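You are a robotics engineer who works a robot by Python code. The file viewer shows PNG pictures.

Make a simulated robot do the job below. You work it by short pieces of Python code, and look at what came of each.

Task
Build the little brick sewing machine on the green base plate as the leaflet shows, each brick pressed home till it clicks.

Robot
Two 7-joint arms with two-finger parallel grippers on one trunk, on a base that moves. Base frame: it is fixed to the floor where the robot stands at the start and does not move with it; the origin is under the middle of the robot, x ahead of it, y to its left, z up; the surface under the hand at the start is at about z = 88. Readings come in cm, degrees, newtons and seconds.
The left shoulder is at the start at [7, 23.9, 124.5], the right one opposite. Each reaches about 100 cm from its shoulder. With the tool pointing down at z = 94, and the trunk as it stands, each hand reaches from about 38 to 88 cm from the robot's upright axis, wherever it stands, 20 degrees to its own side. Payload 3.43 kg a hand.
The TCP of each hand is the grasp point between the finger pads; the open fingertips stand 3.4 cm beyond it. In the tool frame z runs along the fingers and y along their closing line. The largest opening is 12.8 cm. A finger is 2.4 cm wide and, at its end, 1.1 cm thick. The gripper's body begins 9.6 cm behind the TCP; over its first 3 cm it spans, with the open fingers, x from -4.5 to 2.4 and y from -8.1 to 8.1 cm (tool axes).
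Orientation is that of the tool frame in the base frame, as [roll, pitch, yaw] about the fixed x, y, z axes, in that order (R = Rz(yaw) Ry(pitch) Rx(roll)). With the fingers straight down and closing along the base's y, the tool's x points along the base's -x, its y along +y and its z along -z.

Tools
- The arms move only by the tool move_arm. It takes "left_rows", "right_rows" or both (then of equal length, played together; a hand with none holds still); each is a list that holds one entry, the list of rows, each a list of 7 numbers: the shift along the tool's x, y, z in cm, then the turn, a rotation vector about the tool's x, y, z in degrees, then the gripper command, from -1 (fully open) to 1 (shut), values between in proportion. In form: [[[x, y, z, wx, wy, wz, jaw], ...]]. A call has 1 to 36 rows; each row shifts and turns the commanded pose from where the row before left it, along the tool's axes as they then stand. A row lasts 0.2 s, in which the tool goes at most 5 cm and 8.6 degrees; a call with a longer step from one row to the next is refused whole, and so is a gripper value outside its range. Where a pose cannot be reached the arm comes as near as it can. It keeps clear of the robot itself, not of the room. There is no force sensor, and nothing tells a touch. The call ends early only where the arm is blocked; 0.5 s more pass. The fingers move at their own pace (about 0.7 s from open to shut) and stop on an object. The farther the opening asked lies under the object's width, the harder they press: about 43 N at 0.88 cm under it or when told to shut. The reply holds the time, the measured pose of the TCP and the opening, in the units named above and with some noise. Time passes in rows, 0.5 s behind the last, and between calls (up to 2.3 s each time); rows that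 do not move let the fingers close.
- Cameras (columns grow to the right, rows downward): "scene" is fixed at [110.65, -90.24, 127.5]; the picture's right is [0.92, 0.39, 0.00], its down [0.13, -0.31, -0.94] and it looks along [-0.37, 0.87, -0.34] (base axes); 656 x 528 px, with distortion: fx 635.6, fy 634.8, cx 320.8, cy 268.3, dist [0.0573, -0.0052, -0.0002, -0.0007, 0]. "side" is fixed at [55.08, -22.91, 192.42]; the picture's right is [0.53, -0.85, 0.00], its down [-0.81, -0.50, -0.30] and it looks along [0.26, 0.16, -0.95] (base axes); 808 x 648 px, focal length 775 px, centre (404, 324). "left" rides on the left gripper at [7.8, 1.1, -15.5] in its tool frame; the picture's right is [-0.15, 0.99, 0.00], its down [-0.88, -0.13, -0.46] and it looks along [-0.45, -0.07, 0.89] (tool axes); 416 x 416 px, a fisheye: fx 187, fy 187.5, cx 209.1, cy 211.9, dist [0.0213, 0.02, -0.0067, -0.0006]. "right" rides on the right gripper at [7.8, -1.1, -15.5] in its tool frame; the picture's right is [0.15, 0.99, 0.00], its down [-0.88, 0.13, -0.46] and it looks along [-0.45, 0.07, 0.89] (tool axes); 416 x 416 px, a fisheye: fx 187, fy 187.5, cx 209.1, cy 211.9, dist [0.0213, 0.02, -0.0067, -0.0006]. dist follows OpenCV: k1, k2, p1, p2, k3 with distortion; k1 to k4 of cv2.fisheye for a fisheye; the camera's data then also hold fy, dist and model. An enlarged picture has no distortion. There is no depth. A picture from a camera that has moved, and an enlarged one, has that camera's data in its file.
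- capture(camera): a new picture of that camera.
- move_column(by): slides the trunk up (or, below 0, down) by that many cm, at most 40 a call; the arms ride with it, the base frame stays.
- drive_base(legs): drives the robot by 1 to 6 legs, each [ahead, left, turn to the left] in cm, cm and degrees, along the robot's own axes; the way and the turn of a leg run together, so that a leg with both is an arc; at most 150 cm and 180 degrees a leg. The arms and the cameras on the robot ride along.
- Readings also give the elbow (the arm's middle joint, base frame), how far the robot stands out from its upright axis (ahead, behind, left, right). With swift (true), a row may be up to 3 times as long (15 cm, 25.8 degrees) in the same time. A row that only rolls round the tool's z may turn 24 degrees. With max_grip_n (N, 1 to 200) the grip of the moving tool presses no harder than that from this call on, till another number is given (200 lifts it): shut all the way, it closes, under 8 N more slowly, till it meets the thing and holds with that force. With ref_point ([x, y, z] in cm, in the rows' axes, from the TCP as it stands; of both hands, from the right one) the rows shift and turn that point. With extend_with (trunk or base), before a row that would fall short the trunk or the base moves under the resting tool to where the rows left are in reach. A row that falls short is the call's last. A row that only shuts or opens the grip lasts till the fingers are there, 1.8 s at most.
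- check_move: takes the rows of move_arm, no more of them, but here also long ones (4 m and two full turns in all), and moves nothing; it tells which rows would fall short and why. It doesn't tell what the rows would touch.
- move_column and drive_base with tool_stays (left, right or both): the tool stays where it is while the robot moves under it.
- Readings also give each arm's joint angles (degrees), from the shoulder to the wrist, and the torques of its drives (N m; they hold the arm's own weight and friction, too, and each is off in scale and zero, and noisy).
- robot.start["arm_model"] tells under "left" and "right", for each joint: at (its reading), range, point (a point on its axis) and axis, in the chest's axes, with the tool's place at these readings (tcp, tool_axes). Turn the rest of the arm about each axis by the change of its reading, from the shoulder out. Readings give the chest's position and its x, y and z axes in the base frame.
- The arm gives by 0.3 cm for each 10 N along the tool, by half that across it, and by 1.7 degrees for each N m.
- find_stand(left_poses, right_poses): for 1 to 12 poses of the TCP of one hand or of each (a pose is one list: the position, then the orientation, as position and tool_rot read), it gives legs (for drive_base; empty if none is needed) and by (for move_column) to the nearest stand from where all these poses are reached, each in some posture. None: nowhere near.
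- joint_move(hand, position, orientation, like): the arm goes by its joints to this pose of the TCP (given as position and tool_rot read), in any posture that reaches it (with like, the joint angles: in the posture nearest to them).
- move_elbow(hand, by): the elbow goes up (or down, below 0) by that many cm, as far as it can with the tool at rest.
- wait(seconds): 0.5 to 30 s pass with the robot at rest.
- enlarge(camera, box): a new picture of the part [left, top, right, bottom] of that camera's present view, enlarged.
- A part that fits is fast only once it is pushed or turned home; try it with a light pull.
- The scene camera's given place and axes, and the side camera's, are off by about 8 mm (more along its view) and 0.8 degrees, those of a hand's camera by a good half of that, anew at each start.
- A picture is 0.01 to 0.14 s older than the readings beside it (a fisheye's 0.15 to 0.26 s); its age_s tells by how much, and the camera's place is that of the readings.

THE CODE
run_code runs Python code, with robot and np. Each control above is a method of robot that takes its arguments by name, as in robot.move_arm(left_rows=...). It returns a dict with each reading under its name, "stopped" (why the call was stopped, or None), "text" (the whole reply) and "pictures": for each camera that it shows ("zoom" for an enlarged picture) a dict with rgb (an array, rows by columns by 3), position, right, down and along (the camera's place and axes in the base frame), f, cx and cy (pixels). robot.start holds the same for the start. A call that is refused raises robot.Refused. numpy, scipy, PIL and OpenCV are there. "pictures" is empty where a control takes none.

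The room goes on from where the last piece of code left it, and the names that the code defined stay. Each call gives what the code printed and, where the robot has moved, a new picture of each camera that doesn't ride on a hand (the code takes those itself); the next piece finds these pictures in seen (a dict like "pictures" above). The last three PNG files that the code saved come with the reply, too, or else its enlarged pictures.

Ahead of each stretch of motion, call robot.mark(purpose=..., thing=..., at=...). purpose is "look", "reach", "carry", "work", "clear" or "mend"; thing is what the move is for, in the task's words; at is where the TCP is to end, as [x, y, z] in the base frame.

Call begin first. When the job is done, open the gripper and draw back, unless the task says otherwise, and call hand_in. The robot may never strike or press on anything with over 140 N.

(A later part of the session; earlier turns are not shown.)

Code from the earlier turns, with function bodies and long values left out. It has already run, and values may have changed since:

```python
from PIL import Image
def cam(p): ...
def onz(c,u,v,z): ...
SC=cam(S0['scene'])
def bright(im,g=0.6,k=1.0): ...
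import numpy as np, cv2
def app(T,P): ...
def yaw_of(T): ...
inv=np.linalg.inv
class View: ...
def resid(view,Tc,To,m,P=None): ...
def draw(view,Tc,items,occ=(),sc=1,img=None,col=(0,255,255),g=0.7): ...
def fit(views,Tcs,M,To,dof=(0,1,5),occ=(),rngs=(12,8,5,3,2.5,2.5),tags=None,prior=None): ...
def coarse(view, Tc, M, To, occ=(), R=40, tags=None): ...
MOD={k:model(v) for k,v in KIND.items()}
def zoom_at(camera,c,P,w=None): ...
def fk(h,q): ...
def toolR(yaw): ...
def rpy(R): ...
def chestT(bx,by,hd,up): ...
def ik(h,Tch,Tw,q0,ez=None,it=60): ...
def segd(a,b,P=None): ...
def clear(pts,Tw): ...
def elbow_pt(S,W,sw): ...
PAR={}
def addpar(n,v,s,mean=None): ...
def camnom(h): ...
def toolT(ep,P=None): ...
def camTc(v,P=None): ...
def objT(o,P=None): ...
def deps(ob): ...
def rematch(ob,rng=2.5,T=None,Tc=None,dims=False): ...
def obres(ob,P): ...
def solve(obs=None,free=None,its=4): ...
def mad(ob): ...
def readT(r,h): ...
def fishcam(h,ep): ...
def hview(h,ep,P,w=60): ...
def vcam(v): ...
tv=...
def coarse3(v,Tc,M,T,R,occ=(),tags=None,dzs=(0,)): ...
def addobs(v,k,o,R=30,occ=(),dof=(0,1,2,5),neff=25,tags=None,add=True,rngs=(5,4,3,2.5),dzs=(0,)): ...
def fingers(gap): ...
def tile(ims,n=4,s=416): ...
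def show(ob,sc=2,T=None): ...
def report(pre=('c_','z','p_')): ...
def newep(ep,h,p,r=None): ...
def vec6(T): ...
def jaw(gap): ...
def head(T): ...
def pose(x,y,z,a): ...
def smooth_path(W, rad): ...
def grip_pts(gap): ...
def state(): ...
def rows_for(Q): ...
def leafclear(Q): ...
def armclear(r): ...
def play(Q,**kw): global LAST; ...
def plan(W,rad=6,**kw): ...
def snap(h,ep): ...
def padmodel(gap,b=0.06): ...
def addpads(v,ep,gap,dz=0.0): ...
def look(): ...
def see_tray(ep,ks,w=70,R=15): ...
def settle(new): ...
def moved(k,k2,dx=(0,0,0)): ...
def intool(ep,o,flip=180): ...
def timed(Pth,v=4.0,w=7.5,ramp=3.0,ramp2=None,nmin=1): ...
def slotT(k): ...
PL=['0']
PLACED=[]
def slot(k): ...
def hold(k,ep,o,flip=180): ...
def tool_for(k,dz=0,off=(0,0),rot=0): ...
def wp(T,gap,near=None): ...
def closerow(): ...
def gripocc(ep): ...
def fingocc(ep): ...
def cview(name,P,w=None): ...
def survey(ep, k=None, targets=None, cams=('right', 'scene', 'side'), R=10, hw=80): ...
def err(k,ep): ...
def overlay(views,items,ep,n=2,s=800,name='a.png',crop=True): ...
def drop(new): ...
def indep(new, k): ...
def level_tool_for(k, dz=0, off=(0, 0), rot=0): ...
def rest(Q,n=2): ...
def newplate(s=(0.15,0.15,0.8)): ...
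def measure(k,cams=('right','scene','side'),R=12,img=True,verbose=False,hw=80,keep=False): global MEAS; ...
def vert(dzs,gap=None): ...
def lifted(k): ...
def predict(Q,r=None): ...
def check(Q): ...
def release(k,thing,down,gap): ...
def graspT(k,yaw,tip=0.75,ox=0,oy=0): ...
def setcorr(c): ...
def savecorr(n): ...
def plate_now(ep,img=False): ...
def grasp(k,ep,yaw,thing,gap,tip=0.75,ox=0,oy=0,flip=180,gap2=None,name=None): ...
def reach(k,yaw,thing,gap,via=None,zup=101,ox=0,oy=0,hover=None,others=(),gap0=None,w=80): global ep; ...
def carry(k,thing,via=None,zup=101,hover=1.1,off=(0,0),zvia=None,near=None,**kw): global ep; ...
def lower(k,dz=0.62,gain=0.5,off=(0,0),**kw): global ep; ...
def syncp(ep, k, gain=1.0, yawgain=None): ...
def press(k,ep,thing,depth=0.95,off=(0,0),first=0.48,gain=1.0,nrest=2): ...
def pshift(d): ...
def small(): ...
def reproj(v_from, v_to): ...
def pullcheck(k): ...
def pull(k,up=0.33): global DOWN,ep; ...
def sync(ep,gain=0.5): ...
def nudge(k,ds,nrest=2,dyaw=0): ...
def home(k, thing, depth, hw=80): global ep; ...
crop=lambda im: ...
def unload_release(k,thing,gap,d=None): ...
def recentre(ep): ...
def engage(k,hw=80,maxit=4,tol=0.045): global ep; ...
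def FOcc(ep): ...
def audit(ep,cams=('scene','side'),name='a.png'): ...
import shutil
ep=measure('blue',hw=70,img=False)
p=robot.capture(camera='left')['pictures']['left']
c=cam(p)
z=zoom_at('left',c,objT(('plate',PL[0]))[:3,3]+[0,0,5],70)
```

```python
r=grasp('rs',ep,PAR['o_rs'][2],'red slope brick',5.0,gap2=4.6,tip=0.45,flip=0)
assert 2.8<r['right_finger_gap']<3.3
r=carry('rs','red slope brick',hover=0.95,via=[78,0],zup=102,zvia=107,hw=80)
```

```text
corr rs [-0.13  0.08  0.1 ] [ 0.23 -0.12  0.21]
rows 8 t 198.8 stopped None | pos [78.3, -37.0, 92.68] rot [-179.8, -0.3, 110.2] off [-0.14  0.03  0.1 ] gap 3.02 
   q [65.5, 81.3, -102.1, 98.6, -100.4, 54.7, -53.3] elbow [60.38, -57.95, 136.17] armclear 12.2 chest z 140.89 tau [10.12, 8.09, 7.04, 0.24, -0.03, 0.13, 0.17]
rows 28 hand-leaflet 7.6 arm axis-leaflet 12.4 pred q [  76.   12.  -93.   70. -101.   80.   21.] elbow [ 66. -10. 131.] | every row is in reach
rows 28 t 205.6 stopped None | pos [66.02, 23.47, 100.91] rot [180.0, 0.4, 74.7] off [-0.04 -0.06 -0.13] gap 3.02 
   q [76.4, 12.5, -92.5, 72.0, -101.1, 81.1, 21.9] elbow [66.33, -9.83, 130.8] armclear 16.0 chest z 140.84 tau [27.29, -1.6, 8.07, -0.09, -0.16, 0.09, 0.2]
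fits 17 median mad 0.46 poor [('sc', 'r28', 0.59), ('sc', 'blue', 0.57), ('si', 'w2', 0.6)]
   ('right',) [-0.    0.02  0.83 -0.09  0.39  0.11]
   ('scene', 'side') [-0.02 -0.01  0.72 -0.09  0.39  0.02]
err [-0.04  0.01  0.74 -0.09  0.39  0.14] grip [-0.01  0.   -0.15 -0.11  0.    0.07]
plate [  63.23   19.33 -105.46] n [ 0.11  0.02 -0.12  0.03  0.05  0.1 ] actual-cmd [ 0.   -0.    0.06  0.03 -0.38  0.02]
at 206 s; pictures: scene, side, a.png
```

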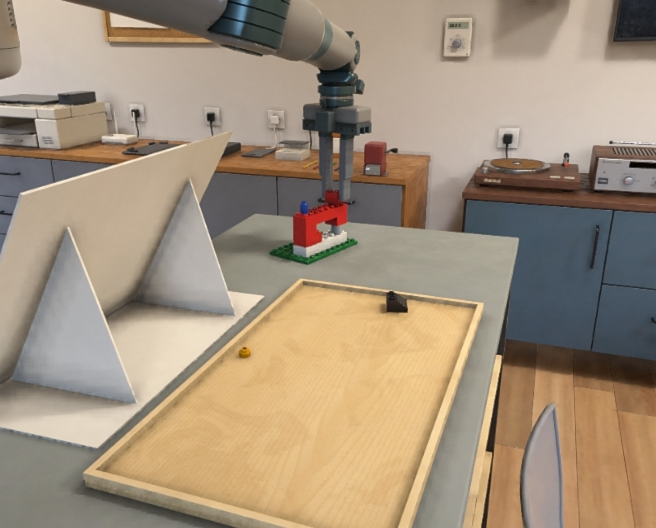

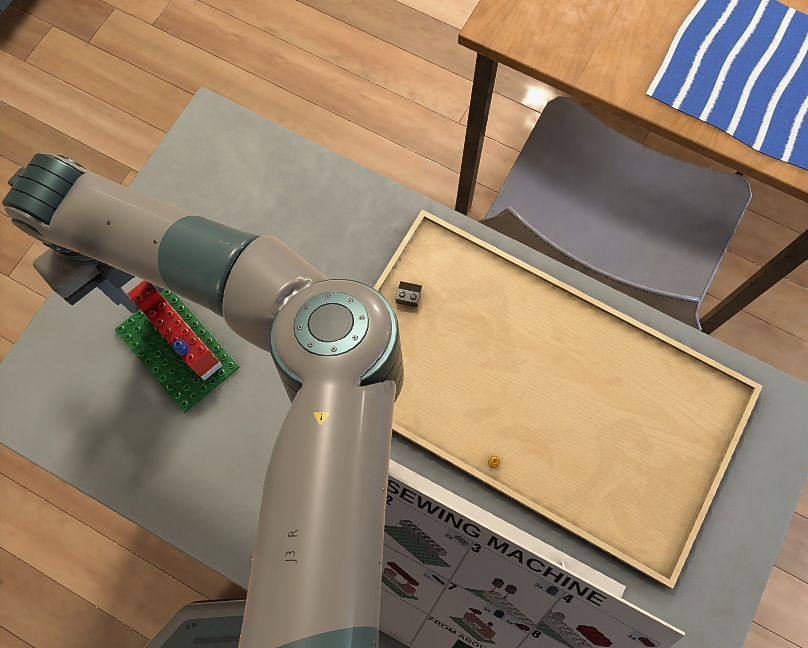

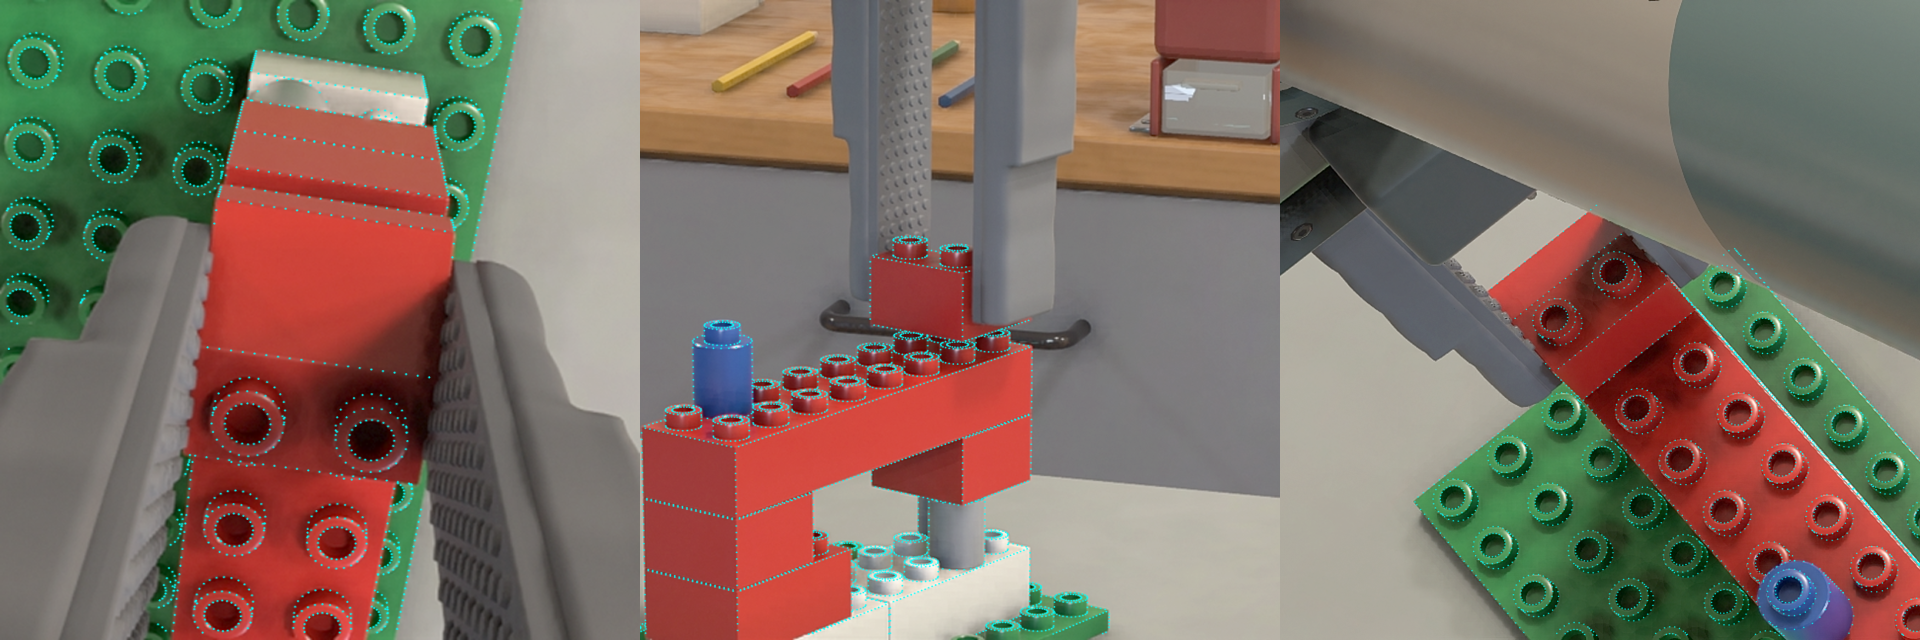

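```python
ok=engage('rs')
if ok: ok=home('rs','red slope brick',0.8)
if ok: res=pull('rs',0.3)
```

```text
rows 6 t 206.8 stopped None | pos [66.06, 23.57, 100.53] rot [180.0, 0.5, 74.7] off [-0.01  0.01 -0.08] gap 3.02 
   q [76.2, 12.2, -92.6, 71.4, -101.2, 80.9, 21.6] elbow [66.16, -9.77, 130.68] armclear 15.8 chest z 140.85 tau [27.06, -2.79, 7.44, -0.11, -0.13, 0.04, 0.23]
fits 17 median mad 0.35 poor [('sc', 'r28', 0.56), ('sc', 'blue', 0.59), ('si', 'w2', 0.65)]
   ('right',) [ 0.1   0.04  0.46 -0.07  0.54  0.06]
   ('scene', 'side') [ 0.1   0.04  0.4  -0.07  0.54  0.12]
err [ 0.08  0.04  0.42 -0.07  0.54  0.08] grip [ 0.01  0.02 -0.09 -0.03  0.11 -0.04]
plate [  63.23   19.33 -105.47] n [ 0.04  0.02 -0.08 -0.    0.07  0.06] actual-cmd [ 0.07 -0.03  0.01 -0.04 -0.44 -0.02]
rows 5 t 207.9 stopped None | pos [66.05, 23.63, 100.4] rot [180.0, 0.4, 74.5] off [-0.04  0.18 -0.13] gap 3.02 
   q [76.1, 12.5, -92.6, 71.6, -101.3, 80.7, 21.6] elbow [66.19, -10.03, 130.5] armclear 15.7 chest z 140.85 tau [26.62, -1.27, 7.32, 0.79, -0.3, 0.31, 0.16]
fits 17 median mad 0.4 poor [('sc', 'r28', 0.57), ('si', 'w2', 0.67)]
   ('right',) [ 0.03  0.01  0.4  -0.01  0.4  -0.01]
   ('scene', 'side') [ 0.02  0.01  0.34 -0.01  0.4   0.01]
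err [ 0.01  0.01  0.35 -0.01  0.4  -0.01] grip [ 0.01  0.02 -0.1  -0.01  0.04 -0.04]
plate [  63.29   19.32 -105.45] n [-0.    0.02 -0.09 -0.02  0.03  0.03] actual-cmd [ 0.1   0.01 -0.01  0.   -0.36  0.05]
engaged
rows 8 t 209.6 stopped None | pos [66.07, 23.47, 100.1] rot [-180.0, -0.3, 74.6] off [-0.02  0.02  0.71] gap 3.02 
   q [75.8, 12.5, -92.6, 71.5, -101.8, 80.1, 21.6] elbow [65.87, -10.23, 130.44] armclear 15.6 chest z 140.86 tau [18.63, -1.12, 2.99, 0.04, 0.07, 0.29, 0.11]
fits 18 median mad 0.415 poor [('sc', 'w1', 0.73), ('sc', 'blue', 0.56), ('si', 'w2', 0.71), ('si', 'blue', 0.56)]
   ('right',) [ 0.02  0.01  0.05 -0.07 -0.17 -0.05]
   ('scene', 'side') [ 0.02  0.01 -0.   -0.07 -0.17  0.01]
err [ 0.01  0.01  0.01 -0.07 -0.17 -0.05] grip [ 0.01  0.02 -0.09 -0.01  0.06 -0.04]
plate [  63.29   19.32 -105.45] n [ 0.04  0.06 -0.04 -0.08  0.04  0.06] actual-cmd [ 0.04  0.01 -0.8  -0.06  0.24  0.09]
home True
rows 6 t 211.1 stopped None | pos [66.1, 23.43, 100.43] rot [179.9, 0.2, 74.6] off [ 0.01 -0.02 -0.06] gap 3.02 
   q [76.0, 12.6, -92.7, 72.1, -101.6, 80.5, 22.0] elbow [66.2, -10.17, 130.31] armclear 15.7 chest z 140.87 tau [29.35, -2.15, 9.45, 1.55, -0.17, 0.22, 0.13]
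scene plate moved in picture by (-2, -4) px = up 0.14 cm corr 0.961
right plate moved in picture by (0, 0) px  corr 0.993
at 211 s; pictures: scene, side, a.png
```

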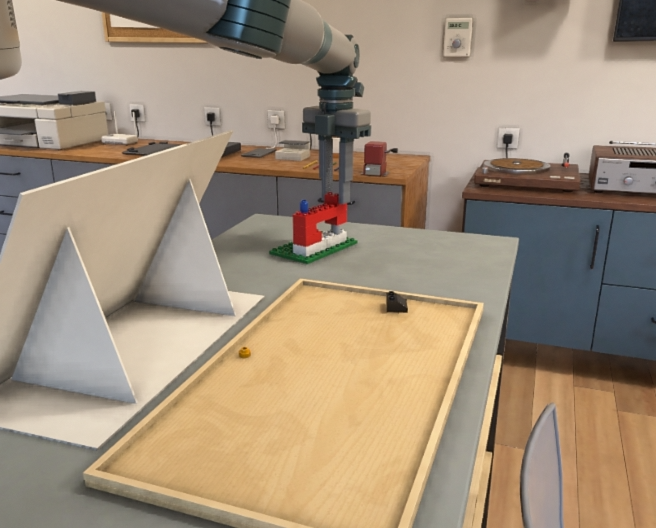

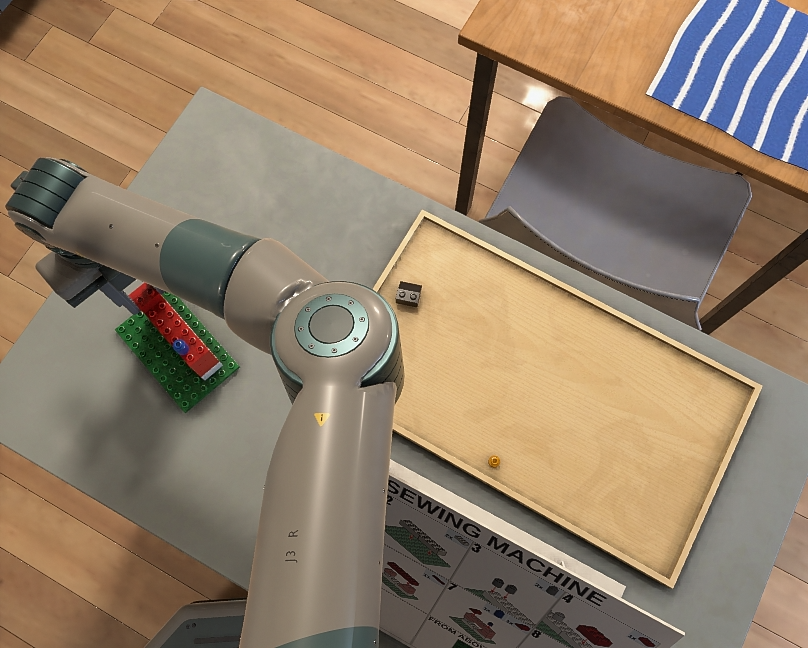

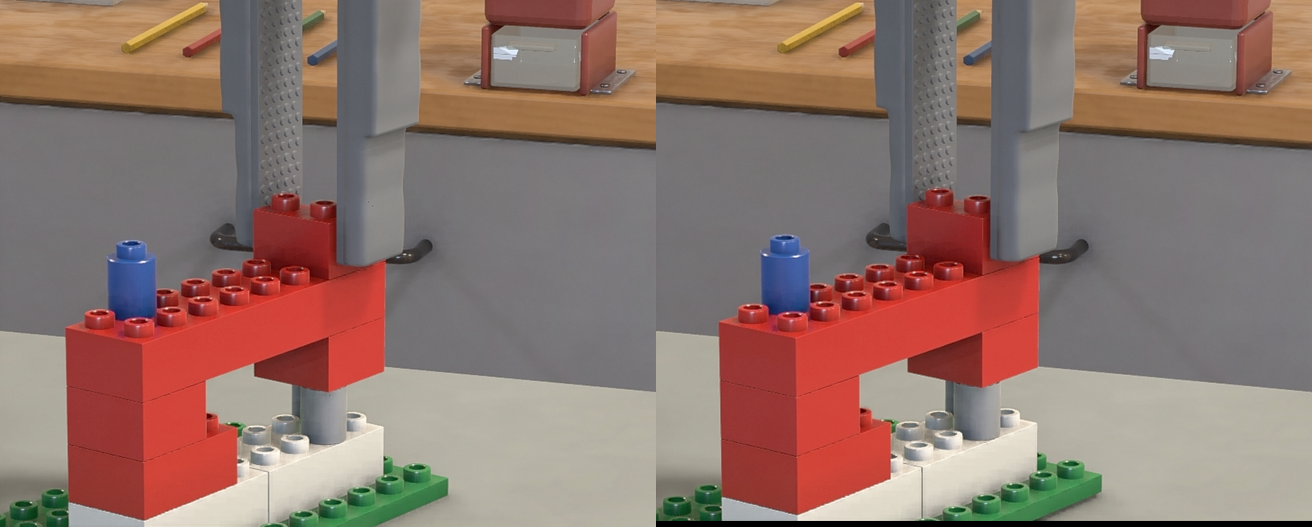

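```python
zt=PAR['ztray'][0]
RIM=[onz(vcam(tv[3]),326,207,zt+0.8),onz(vcam(tv[4]),1073-656,225,zt+0.8),onz(vcam(tv[5]),1503-1312,315,zt+0.8)]; print(RIM)
def rimclear(T,gap):
    C=app(T,[[x,sg*(gap/2+1.1),3.4] for x in(-1.2,1.2) for sg in(-1,1)])[:,:2]; out=[]
    for a,b,s in((RIM[0],RIM[1],-1),(RIM[0],RIM[2],1)):
        t=(b-a)[:2]/np.linalg.norm((b-a)[:2]); out.append((s*((C-a[:2])@np.array([-t[1],t[0]]))).min())
    return np.round(out,2)
YB=PAR['o_bs'][2]; print(PAR['o_bs'],rimclear(graspT('bs',YB),4.3)); 
for a in(0,30,60,75,90): print('yel',a,rimclear(graspT('yel',a),2.6))
r=release('rs','red slope brick',0.3,5.0)
r=reach('bs',YB,'black slope brick',4.3,others=(),via=[78,10],zup=106,w=85)
```

```text
[array([69.94, -0.96, 89.53]), array([98.26,  0.43, 89.53]), array([ 71.98, -52.11,  89.53])]
[86.92 -3.98 19.74] [ 0.39 14.73]
yel 0 [22.67  0.8 ]
yel 30 [22.44 -0.08]
yel 60 [22.82 -0.57]
yel 75 [23.25 -0.55]
yel 90 [23.81 -0.35]
rows 4 t 212.5 stopped None | pos [65.98, 23.45, 100.11] rot [180.0, 0.2, 74.6] off [-0.11 -0.   -0.08] gap 5.05 
   q [75.9, 12.4, -92.7, 71.7, -101.6, 80.4, 21.8] elbow [66.12, -10.12, 130.64] armclear 15.6 chest z 140.87 tau [28.28, -1.71, 8.26, 0.68, -0.23, 0.16, 0.2]
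rows 20 hand-leaflet 18.4 arm axis-leaflet 15.6 pred q [  70.   42.  -89.   70. -100.   73.   45.] elbow [ 70. -32. 129.] | every row is in reach
rows 20 t 217.3 stopped None | pos [86.92, -3.94, 95.19] rot [179.7, -0.1, 19.8] off [-0.    0.04 -0.14] gap 4.34 
   q [70.0, 42.5, -89.1, 71.4, -100.7, 73.5, 46.5] elbow [70.46, -31.9, 129.31] armclear 15.9 chest z 140.78 tau [24.59, 2.96, 8.48, 0.46, -0.27, 0.19, 0.28]
bs [-0.05  0.03 -0.14] 0.32 261
mad [0.28]
o_bs [86.92 -3.98 19.76] [0.02 0.02 0.1 ]
n_R72 [ 0.    0.04 -0.06 -0.01  0.    0.  ] [0.02 0.02 0.04 0.06 0.06 0.06]
actual-cmd [-0.01  0.04  0.03 -0.34  0.03 -0.09]
brick in tool [ 0.   -0.08  6.58] yaw diff -0.06921718651203435
plate [  62.91   19.48 -104.52] [('sc', 'plate', 0.45), ('sc', 'w1', 0.47), ('sc', 'w2', 0.43), ('sc', 'r23', 0.39), ('sc', 'rb', 0.52), ('sc', 'r28', 0.58), ('sc', 'blue', 0.43), ('sc', 'rs', 0.62), ('si', 'plate', 0.64), ('si', 'w2', 0.77), ('si', 'r28', 0.89), ('si', 'blue', 0.56), ('si', 'rs', 0.73)]
at 217 s; pictures: scene, side, a.png
```

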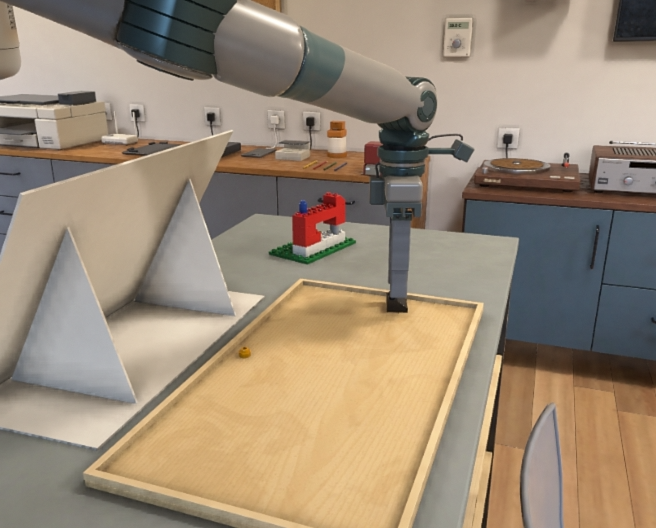

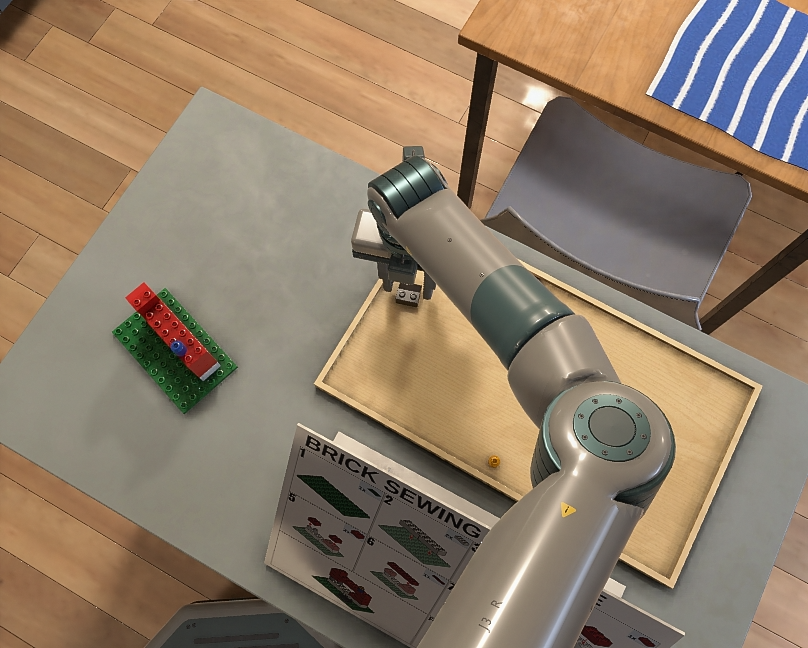

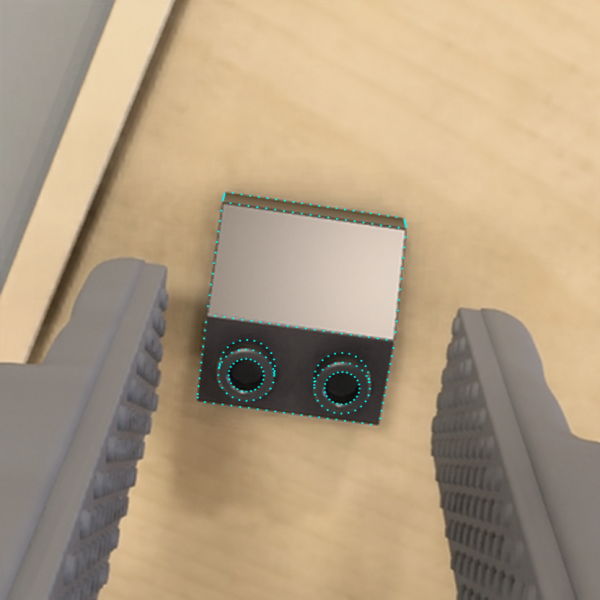

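```python
plate_now(ep); out=audit(ep)
```

```text
plate [  62.9    19.49 -104.4 ] [('sc', 'plate', 0.45), ('sc', 'w1', 0.47), ('sc', 'w2', 0.42), ('sc', 'r23', 0.33), ('sc', 'rb', 0.55), ('sc', 'r28', 0.57), ('sc', 'blue', 0.47), ('sc', 'rs', 0.54), ('si', 'plate', 0.57), ('si', 'w2', 1.32), ('si', 'r28', 0.64), ('si', 'blue', 0.47), ('si', 'rs', 0.74)]
plate [ 0.02  0.02  0.    0.   -0.02  0.19] n 4733 mad 0.3
w1 [-0.   -0.03 -0.    0.31 -0.31  0.42] n 261 mad 0.27
w2 [ 0.02  0.03  0.02  0.16 -0.09 -0.02] n 504 mad 0.27
g1 [ 0.04  0.03  0.02 -0.    0.02 -0.19] n 54 mad 0.31
g2 [-0.01  0.    0.    0.01  0.02 -0.19] n 10 mad 0.01
r23 [-0.02 -0.04 -0.03  0.25 -0.15  0.68] n 280 mad 0.22
ra [ 0.05  0.01  0.02  0.15 -0.06  0.45] n 140 mad 0.15
rb [-0.03 -0.05 -0.01  0.15 -0.3   0.73] n 224 mad 0.32
r28 [-0.01 -0.    0.    1.09 -0.09 -0.04] n 1869 mad 0.39
blue [-0.01 -0.06 -0.01 -0.    0.02 -0.19] n 234 mad 0.4
rs [ 0.02  0.05  0.01 -0.6  -0.24  0.09] n 489 mad 0.25
at 217 s; pictures: a.png
```

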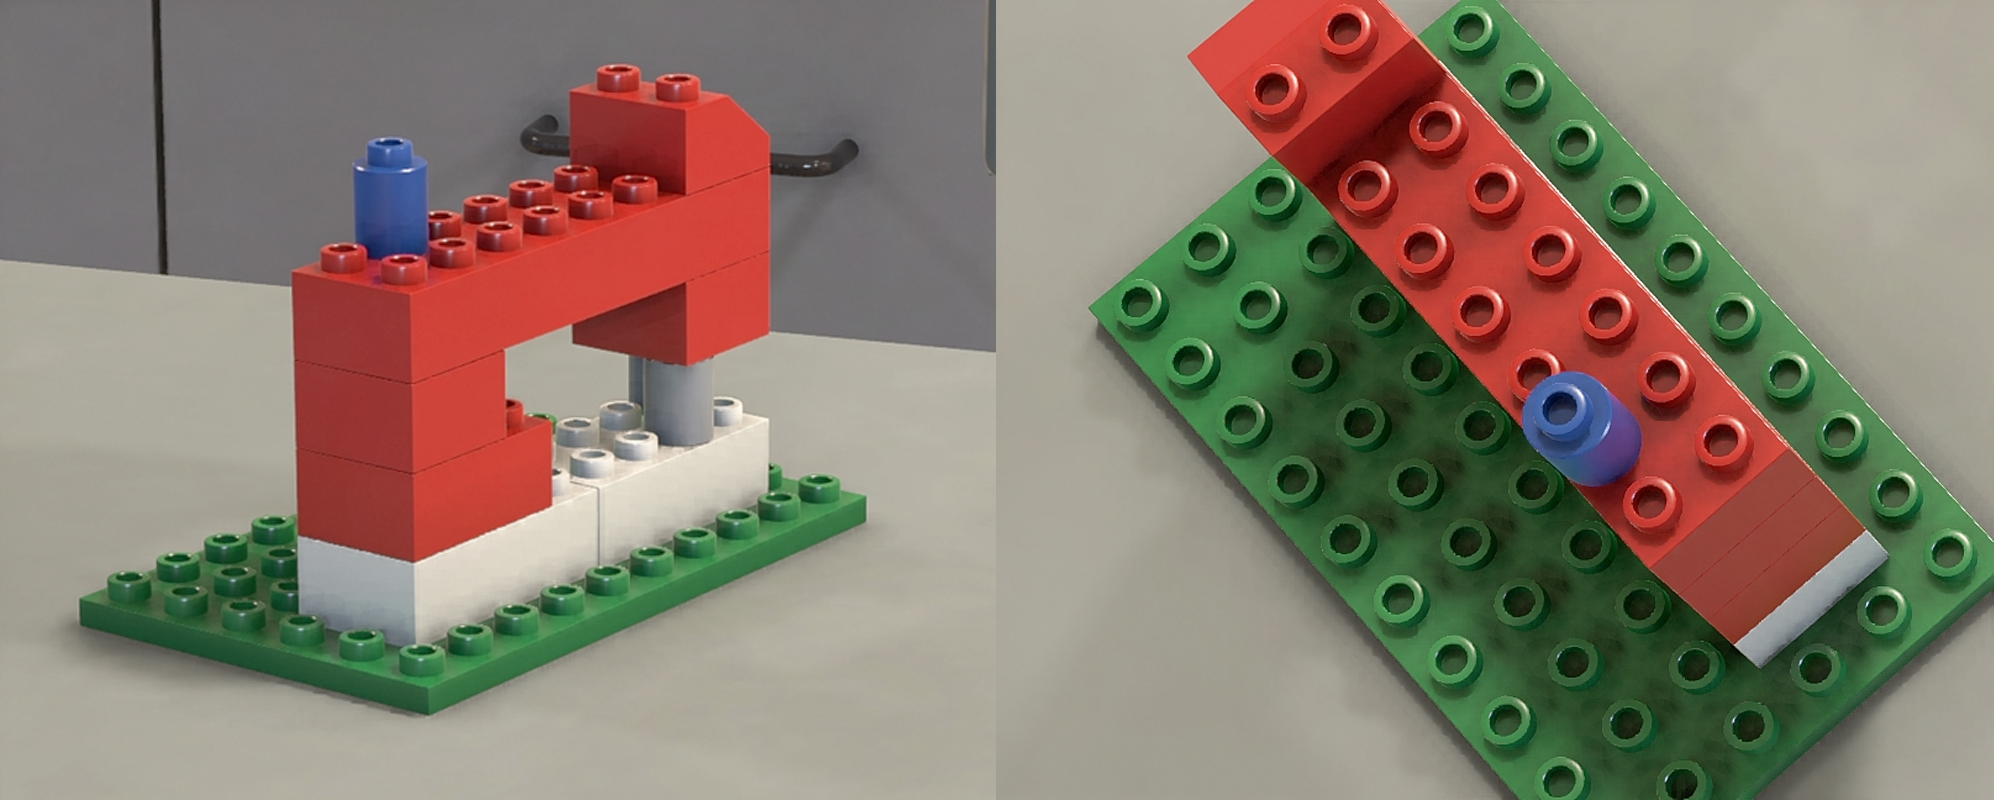

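```python
T=out['plate']; PAR['p_'+PL[0]][:]=[T[0,3],T[1,3],yaw_of(T)]
plate_now(ep); plate_now(ep); out=audit(ep,name='tmp.png')
z=zoom_at('scene',SC,objT(('plate',PL[0]))[:3,3]+[0,0,5.5],100)
Image.fromarray(bright(z['rgb'],0.7)).resize((1312,1056),Image.LANCZOS).save('a.png')
```

```text
plate [  62.9    19.49 -104.38] [('sc', 'plate', 0.44), ('sc', 'w1', 0.48), ('sc', 'w2', 0.43), ('sc', 'r23', 0.3), ('sc', 'rb', 0.55), ('sc', 'r28', 0.55), ('sc', 'blue', 0.44), ('sc', 'rs', 0.52), ('si', 'plate', 0.57), ('si', 'w2', 1.34), ('si', 'r28', 0.63), ('si', 'blue', 0.48), ('si', 'rs', 0.76)]
plate [  62.9    19.49 -104.39] [('sc', 'plate', 0.46), ('sc', 'w1', 0.48), ('sc', 'w2', 0.42), ('sc', 'r23', 0.32), ('sc', 'rb', 0.55), ('sc', 'r28', 0.56), ('sc', 'blue', 0.46), ('sc', 'rs', 0.51), ('si', 'plate', 0.57), ('si', 'w2', 1.32), ('si', 'r28', 0.62), ('si', 'blue', 0.46), ('si', 'rs', 0.79)]
plate [ 0.02  0.03  0.    0.01 -0.02  0.18] n 4731 mad 0.3
w1 [-0.   -0.03 -0.    0.32 -0.31  0.4 ] n 260 mad 0.28
w2 [ 0.02  0.03  0.02  0.15 -0.1  -0.02] n 503 mad 0.27
g1 [ 0.04  0.03  0.02 -0.01  0.02 -0.18] n 54 mad 0.31
g2 [-0.02  0.    0.    0.01  0.02 -0.18] n 10 mad 0.0
r23 [-0.02 -0.04 -0.03  0.25 -0.16  0.69] n 277 mad 0.24
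ra [ 0.06  0.01  0.02  0.15 -0.1   0.46] n 140 mad 0.16
rb [-0.03 -0.05 -0.01  0.14 -0.28  0.74] n 226 mad 0.31
r28 [-0.01 -0.    0.    1.07 -0.1  -0.05] n 1869 mad 0.39
blue [-0.01 -0.06 -0.01 -0.01  0.02 -0.18] n 234 mad 0.41
rs [ 0.02  0.05  0.01 -0.62 -0.25  0.08] n 488 mad 0.24
at 217 s; pictures: tmp.png, a.png
```

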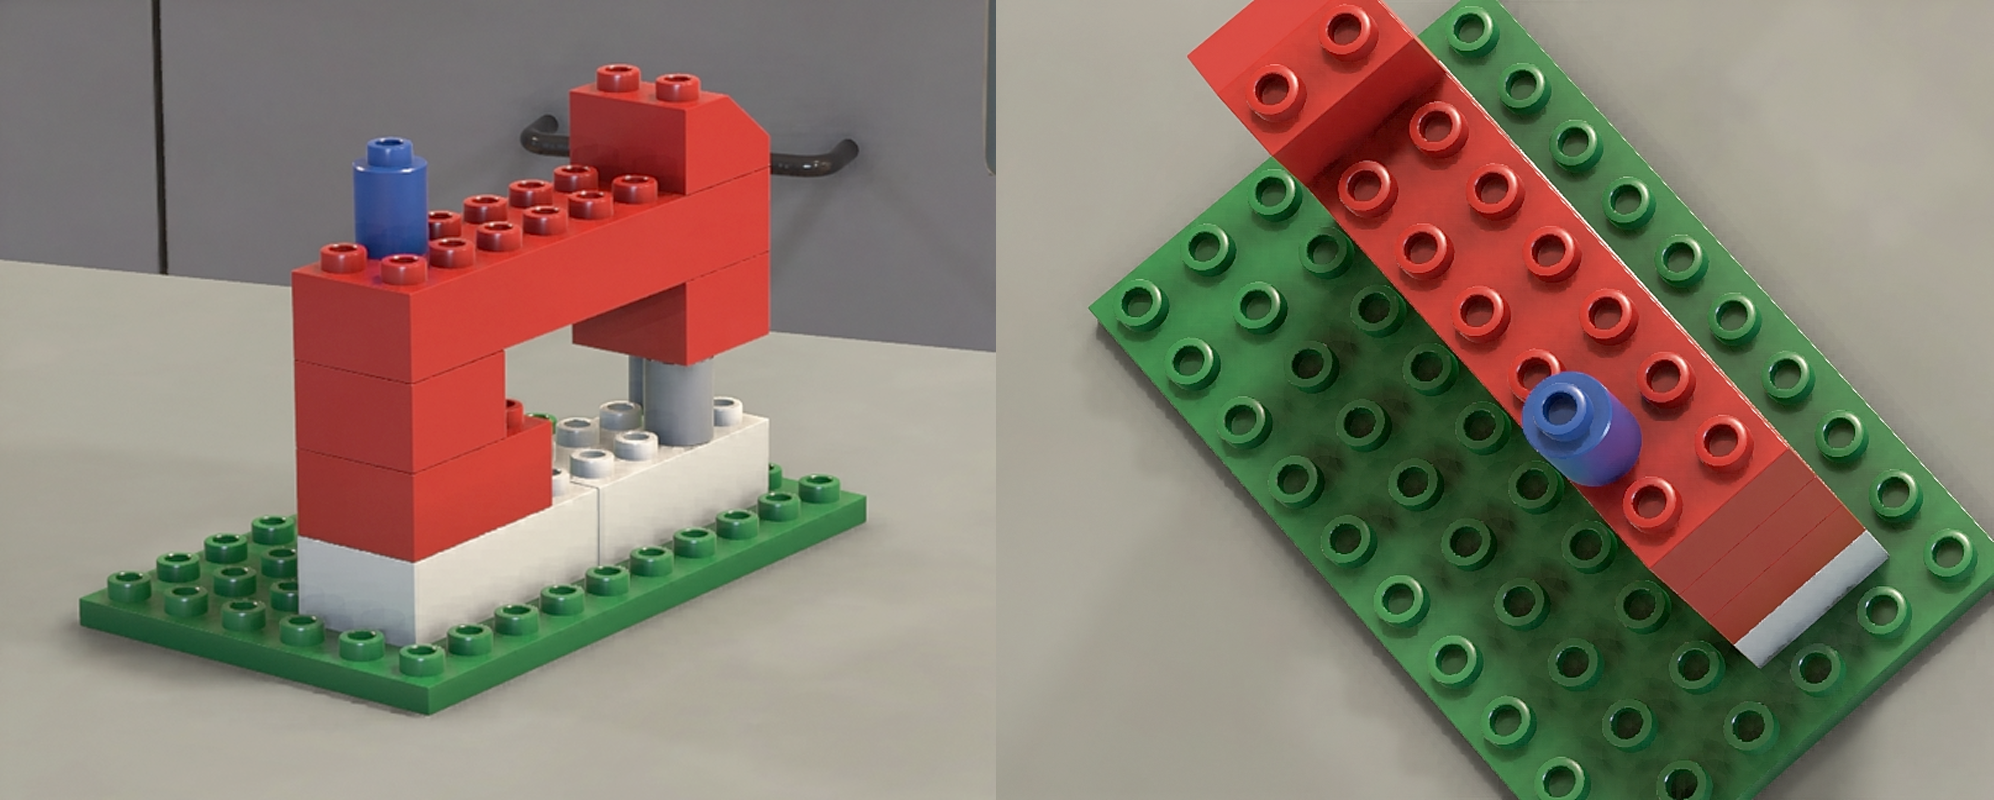

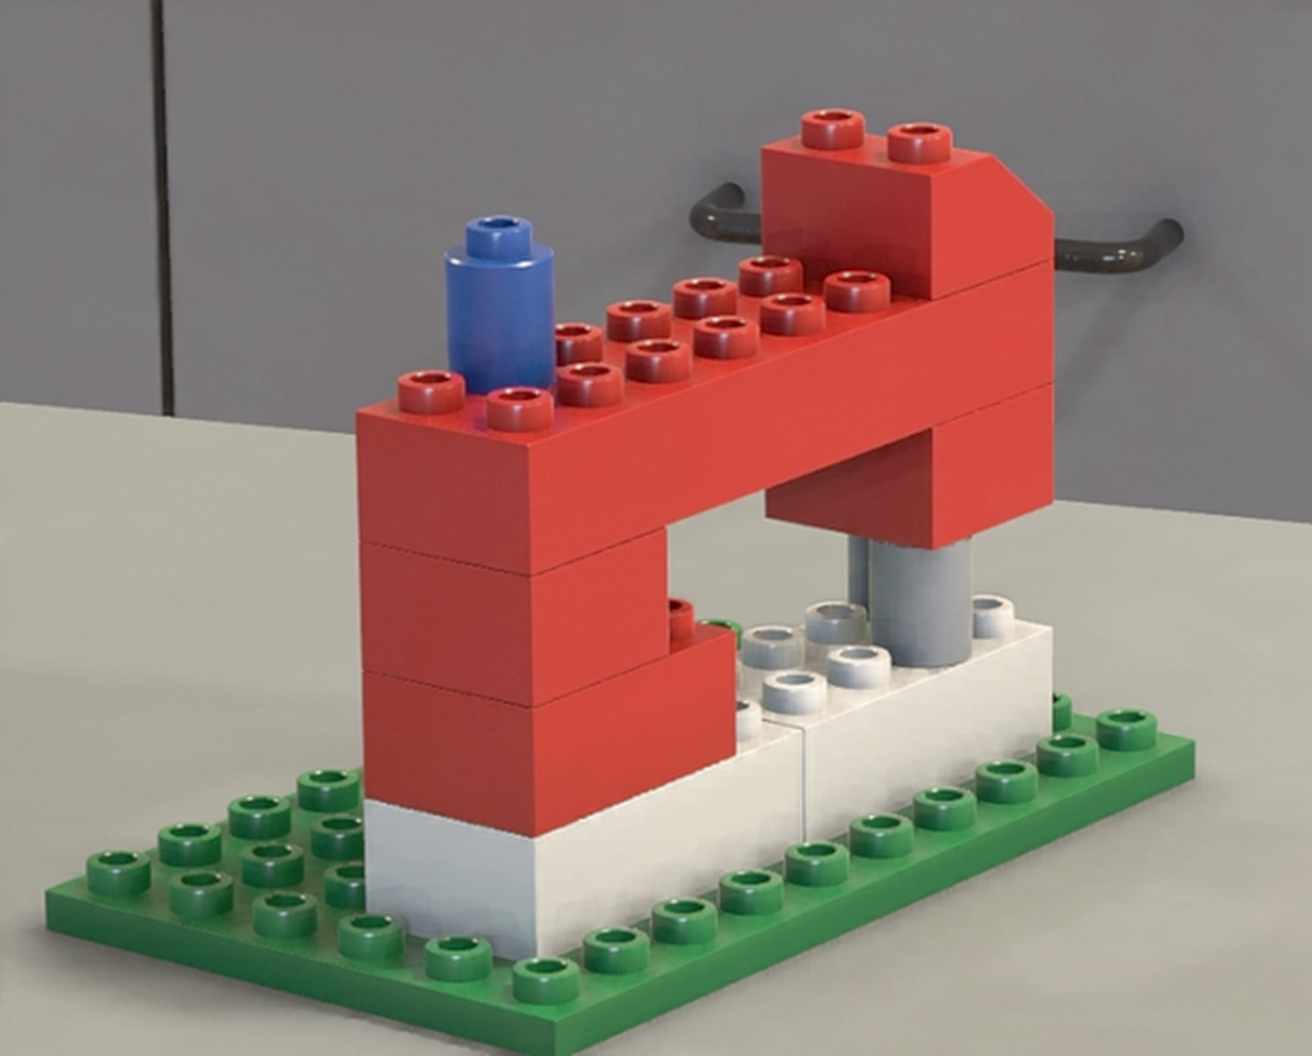

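```python
items=[('plate',('plate',PL[0]))]+[(q,('plate',PL[0],q)) for q in PLACED]
P=objT(items[0][1])[:3,3]+[0,0,6]; vs=[cview(c,P) for c in('scene','side')]; Tc=[camTc(v) for v in vs]
Tp=out['plate']
ims=[draw(v,c,[(MOD['plate'],Tp)]+[(MOD[q],Tp@slotT(q)) for q in PLACED],sc=3) for v,c in zip(vs,Tc)]
Image.fromarray(ims[0][100:1500,400:1800]).save('a.png'); Image.fromarray(ims[1][200:1800,400:2100]).save('b.png')
for q in('r28','rs','blue','w2','w1','rb'):
    occ=[(MOD['plate'],Tp)]+[(MOD[a],Tp@slotT(a)) for a in PLACED if a!=q]
    for v,c in zip(vs,Tc):
        dof=(0,1) if q=='blue' else (0,1,5)
        T,info=fit([v],[c],MOD[q],Tp@slotT(q),dof=dof,occ=occ,rngs=(3,2.5,2.2),prior=[.3,.3,2][:len(dof)]); print(q,v.name,vec6(inv(Tp@slotT(q))@T)[[0,1,5]],info['n'],round(info['mad'],2))
```

```text
r28 scene [-0.05 -0.06  0.02] 917 0.4
r28 side [-0.01 -0.05  0.04] 959 0.37
rs scene [0.04 0.08 0.31] 239 0.4
rs side [0.01 0.07 0.36] 270 0.28
blue scene [ 0.01 -0.02 -0.  ] 110 0.51
blue side [-0.01 -0.06 -0.  ] 125 0.4
w2 scene [-0.03 -0.02  0.14] 400 0.36
w2 side [-0.    0.02 -0.06] 103 0.06
w1 scene [-0.03 -0.05  0.11] 152 0.25
w1 side [-0.01  0.02 -0.04] 153 0.18
rb scene [-0.05 -0.04 -0.14] 112 0.29
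rb side [0.   0.02 0.  ] 113 0.21
at 217 s; pictures: a.png, b.png
```

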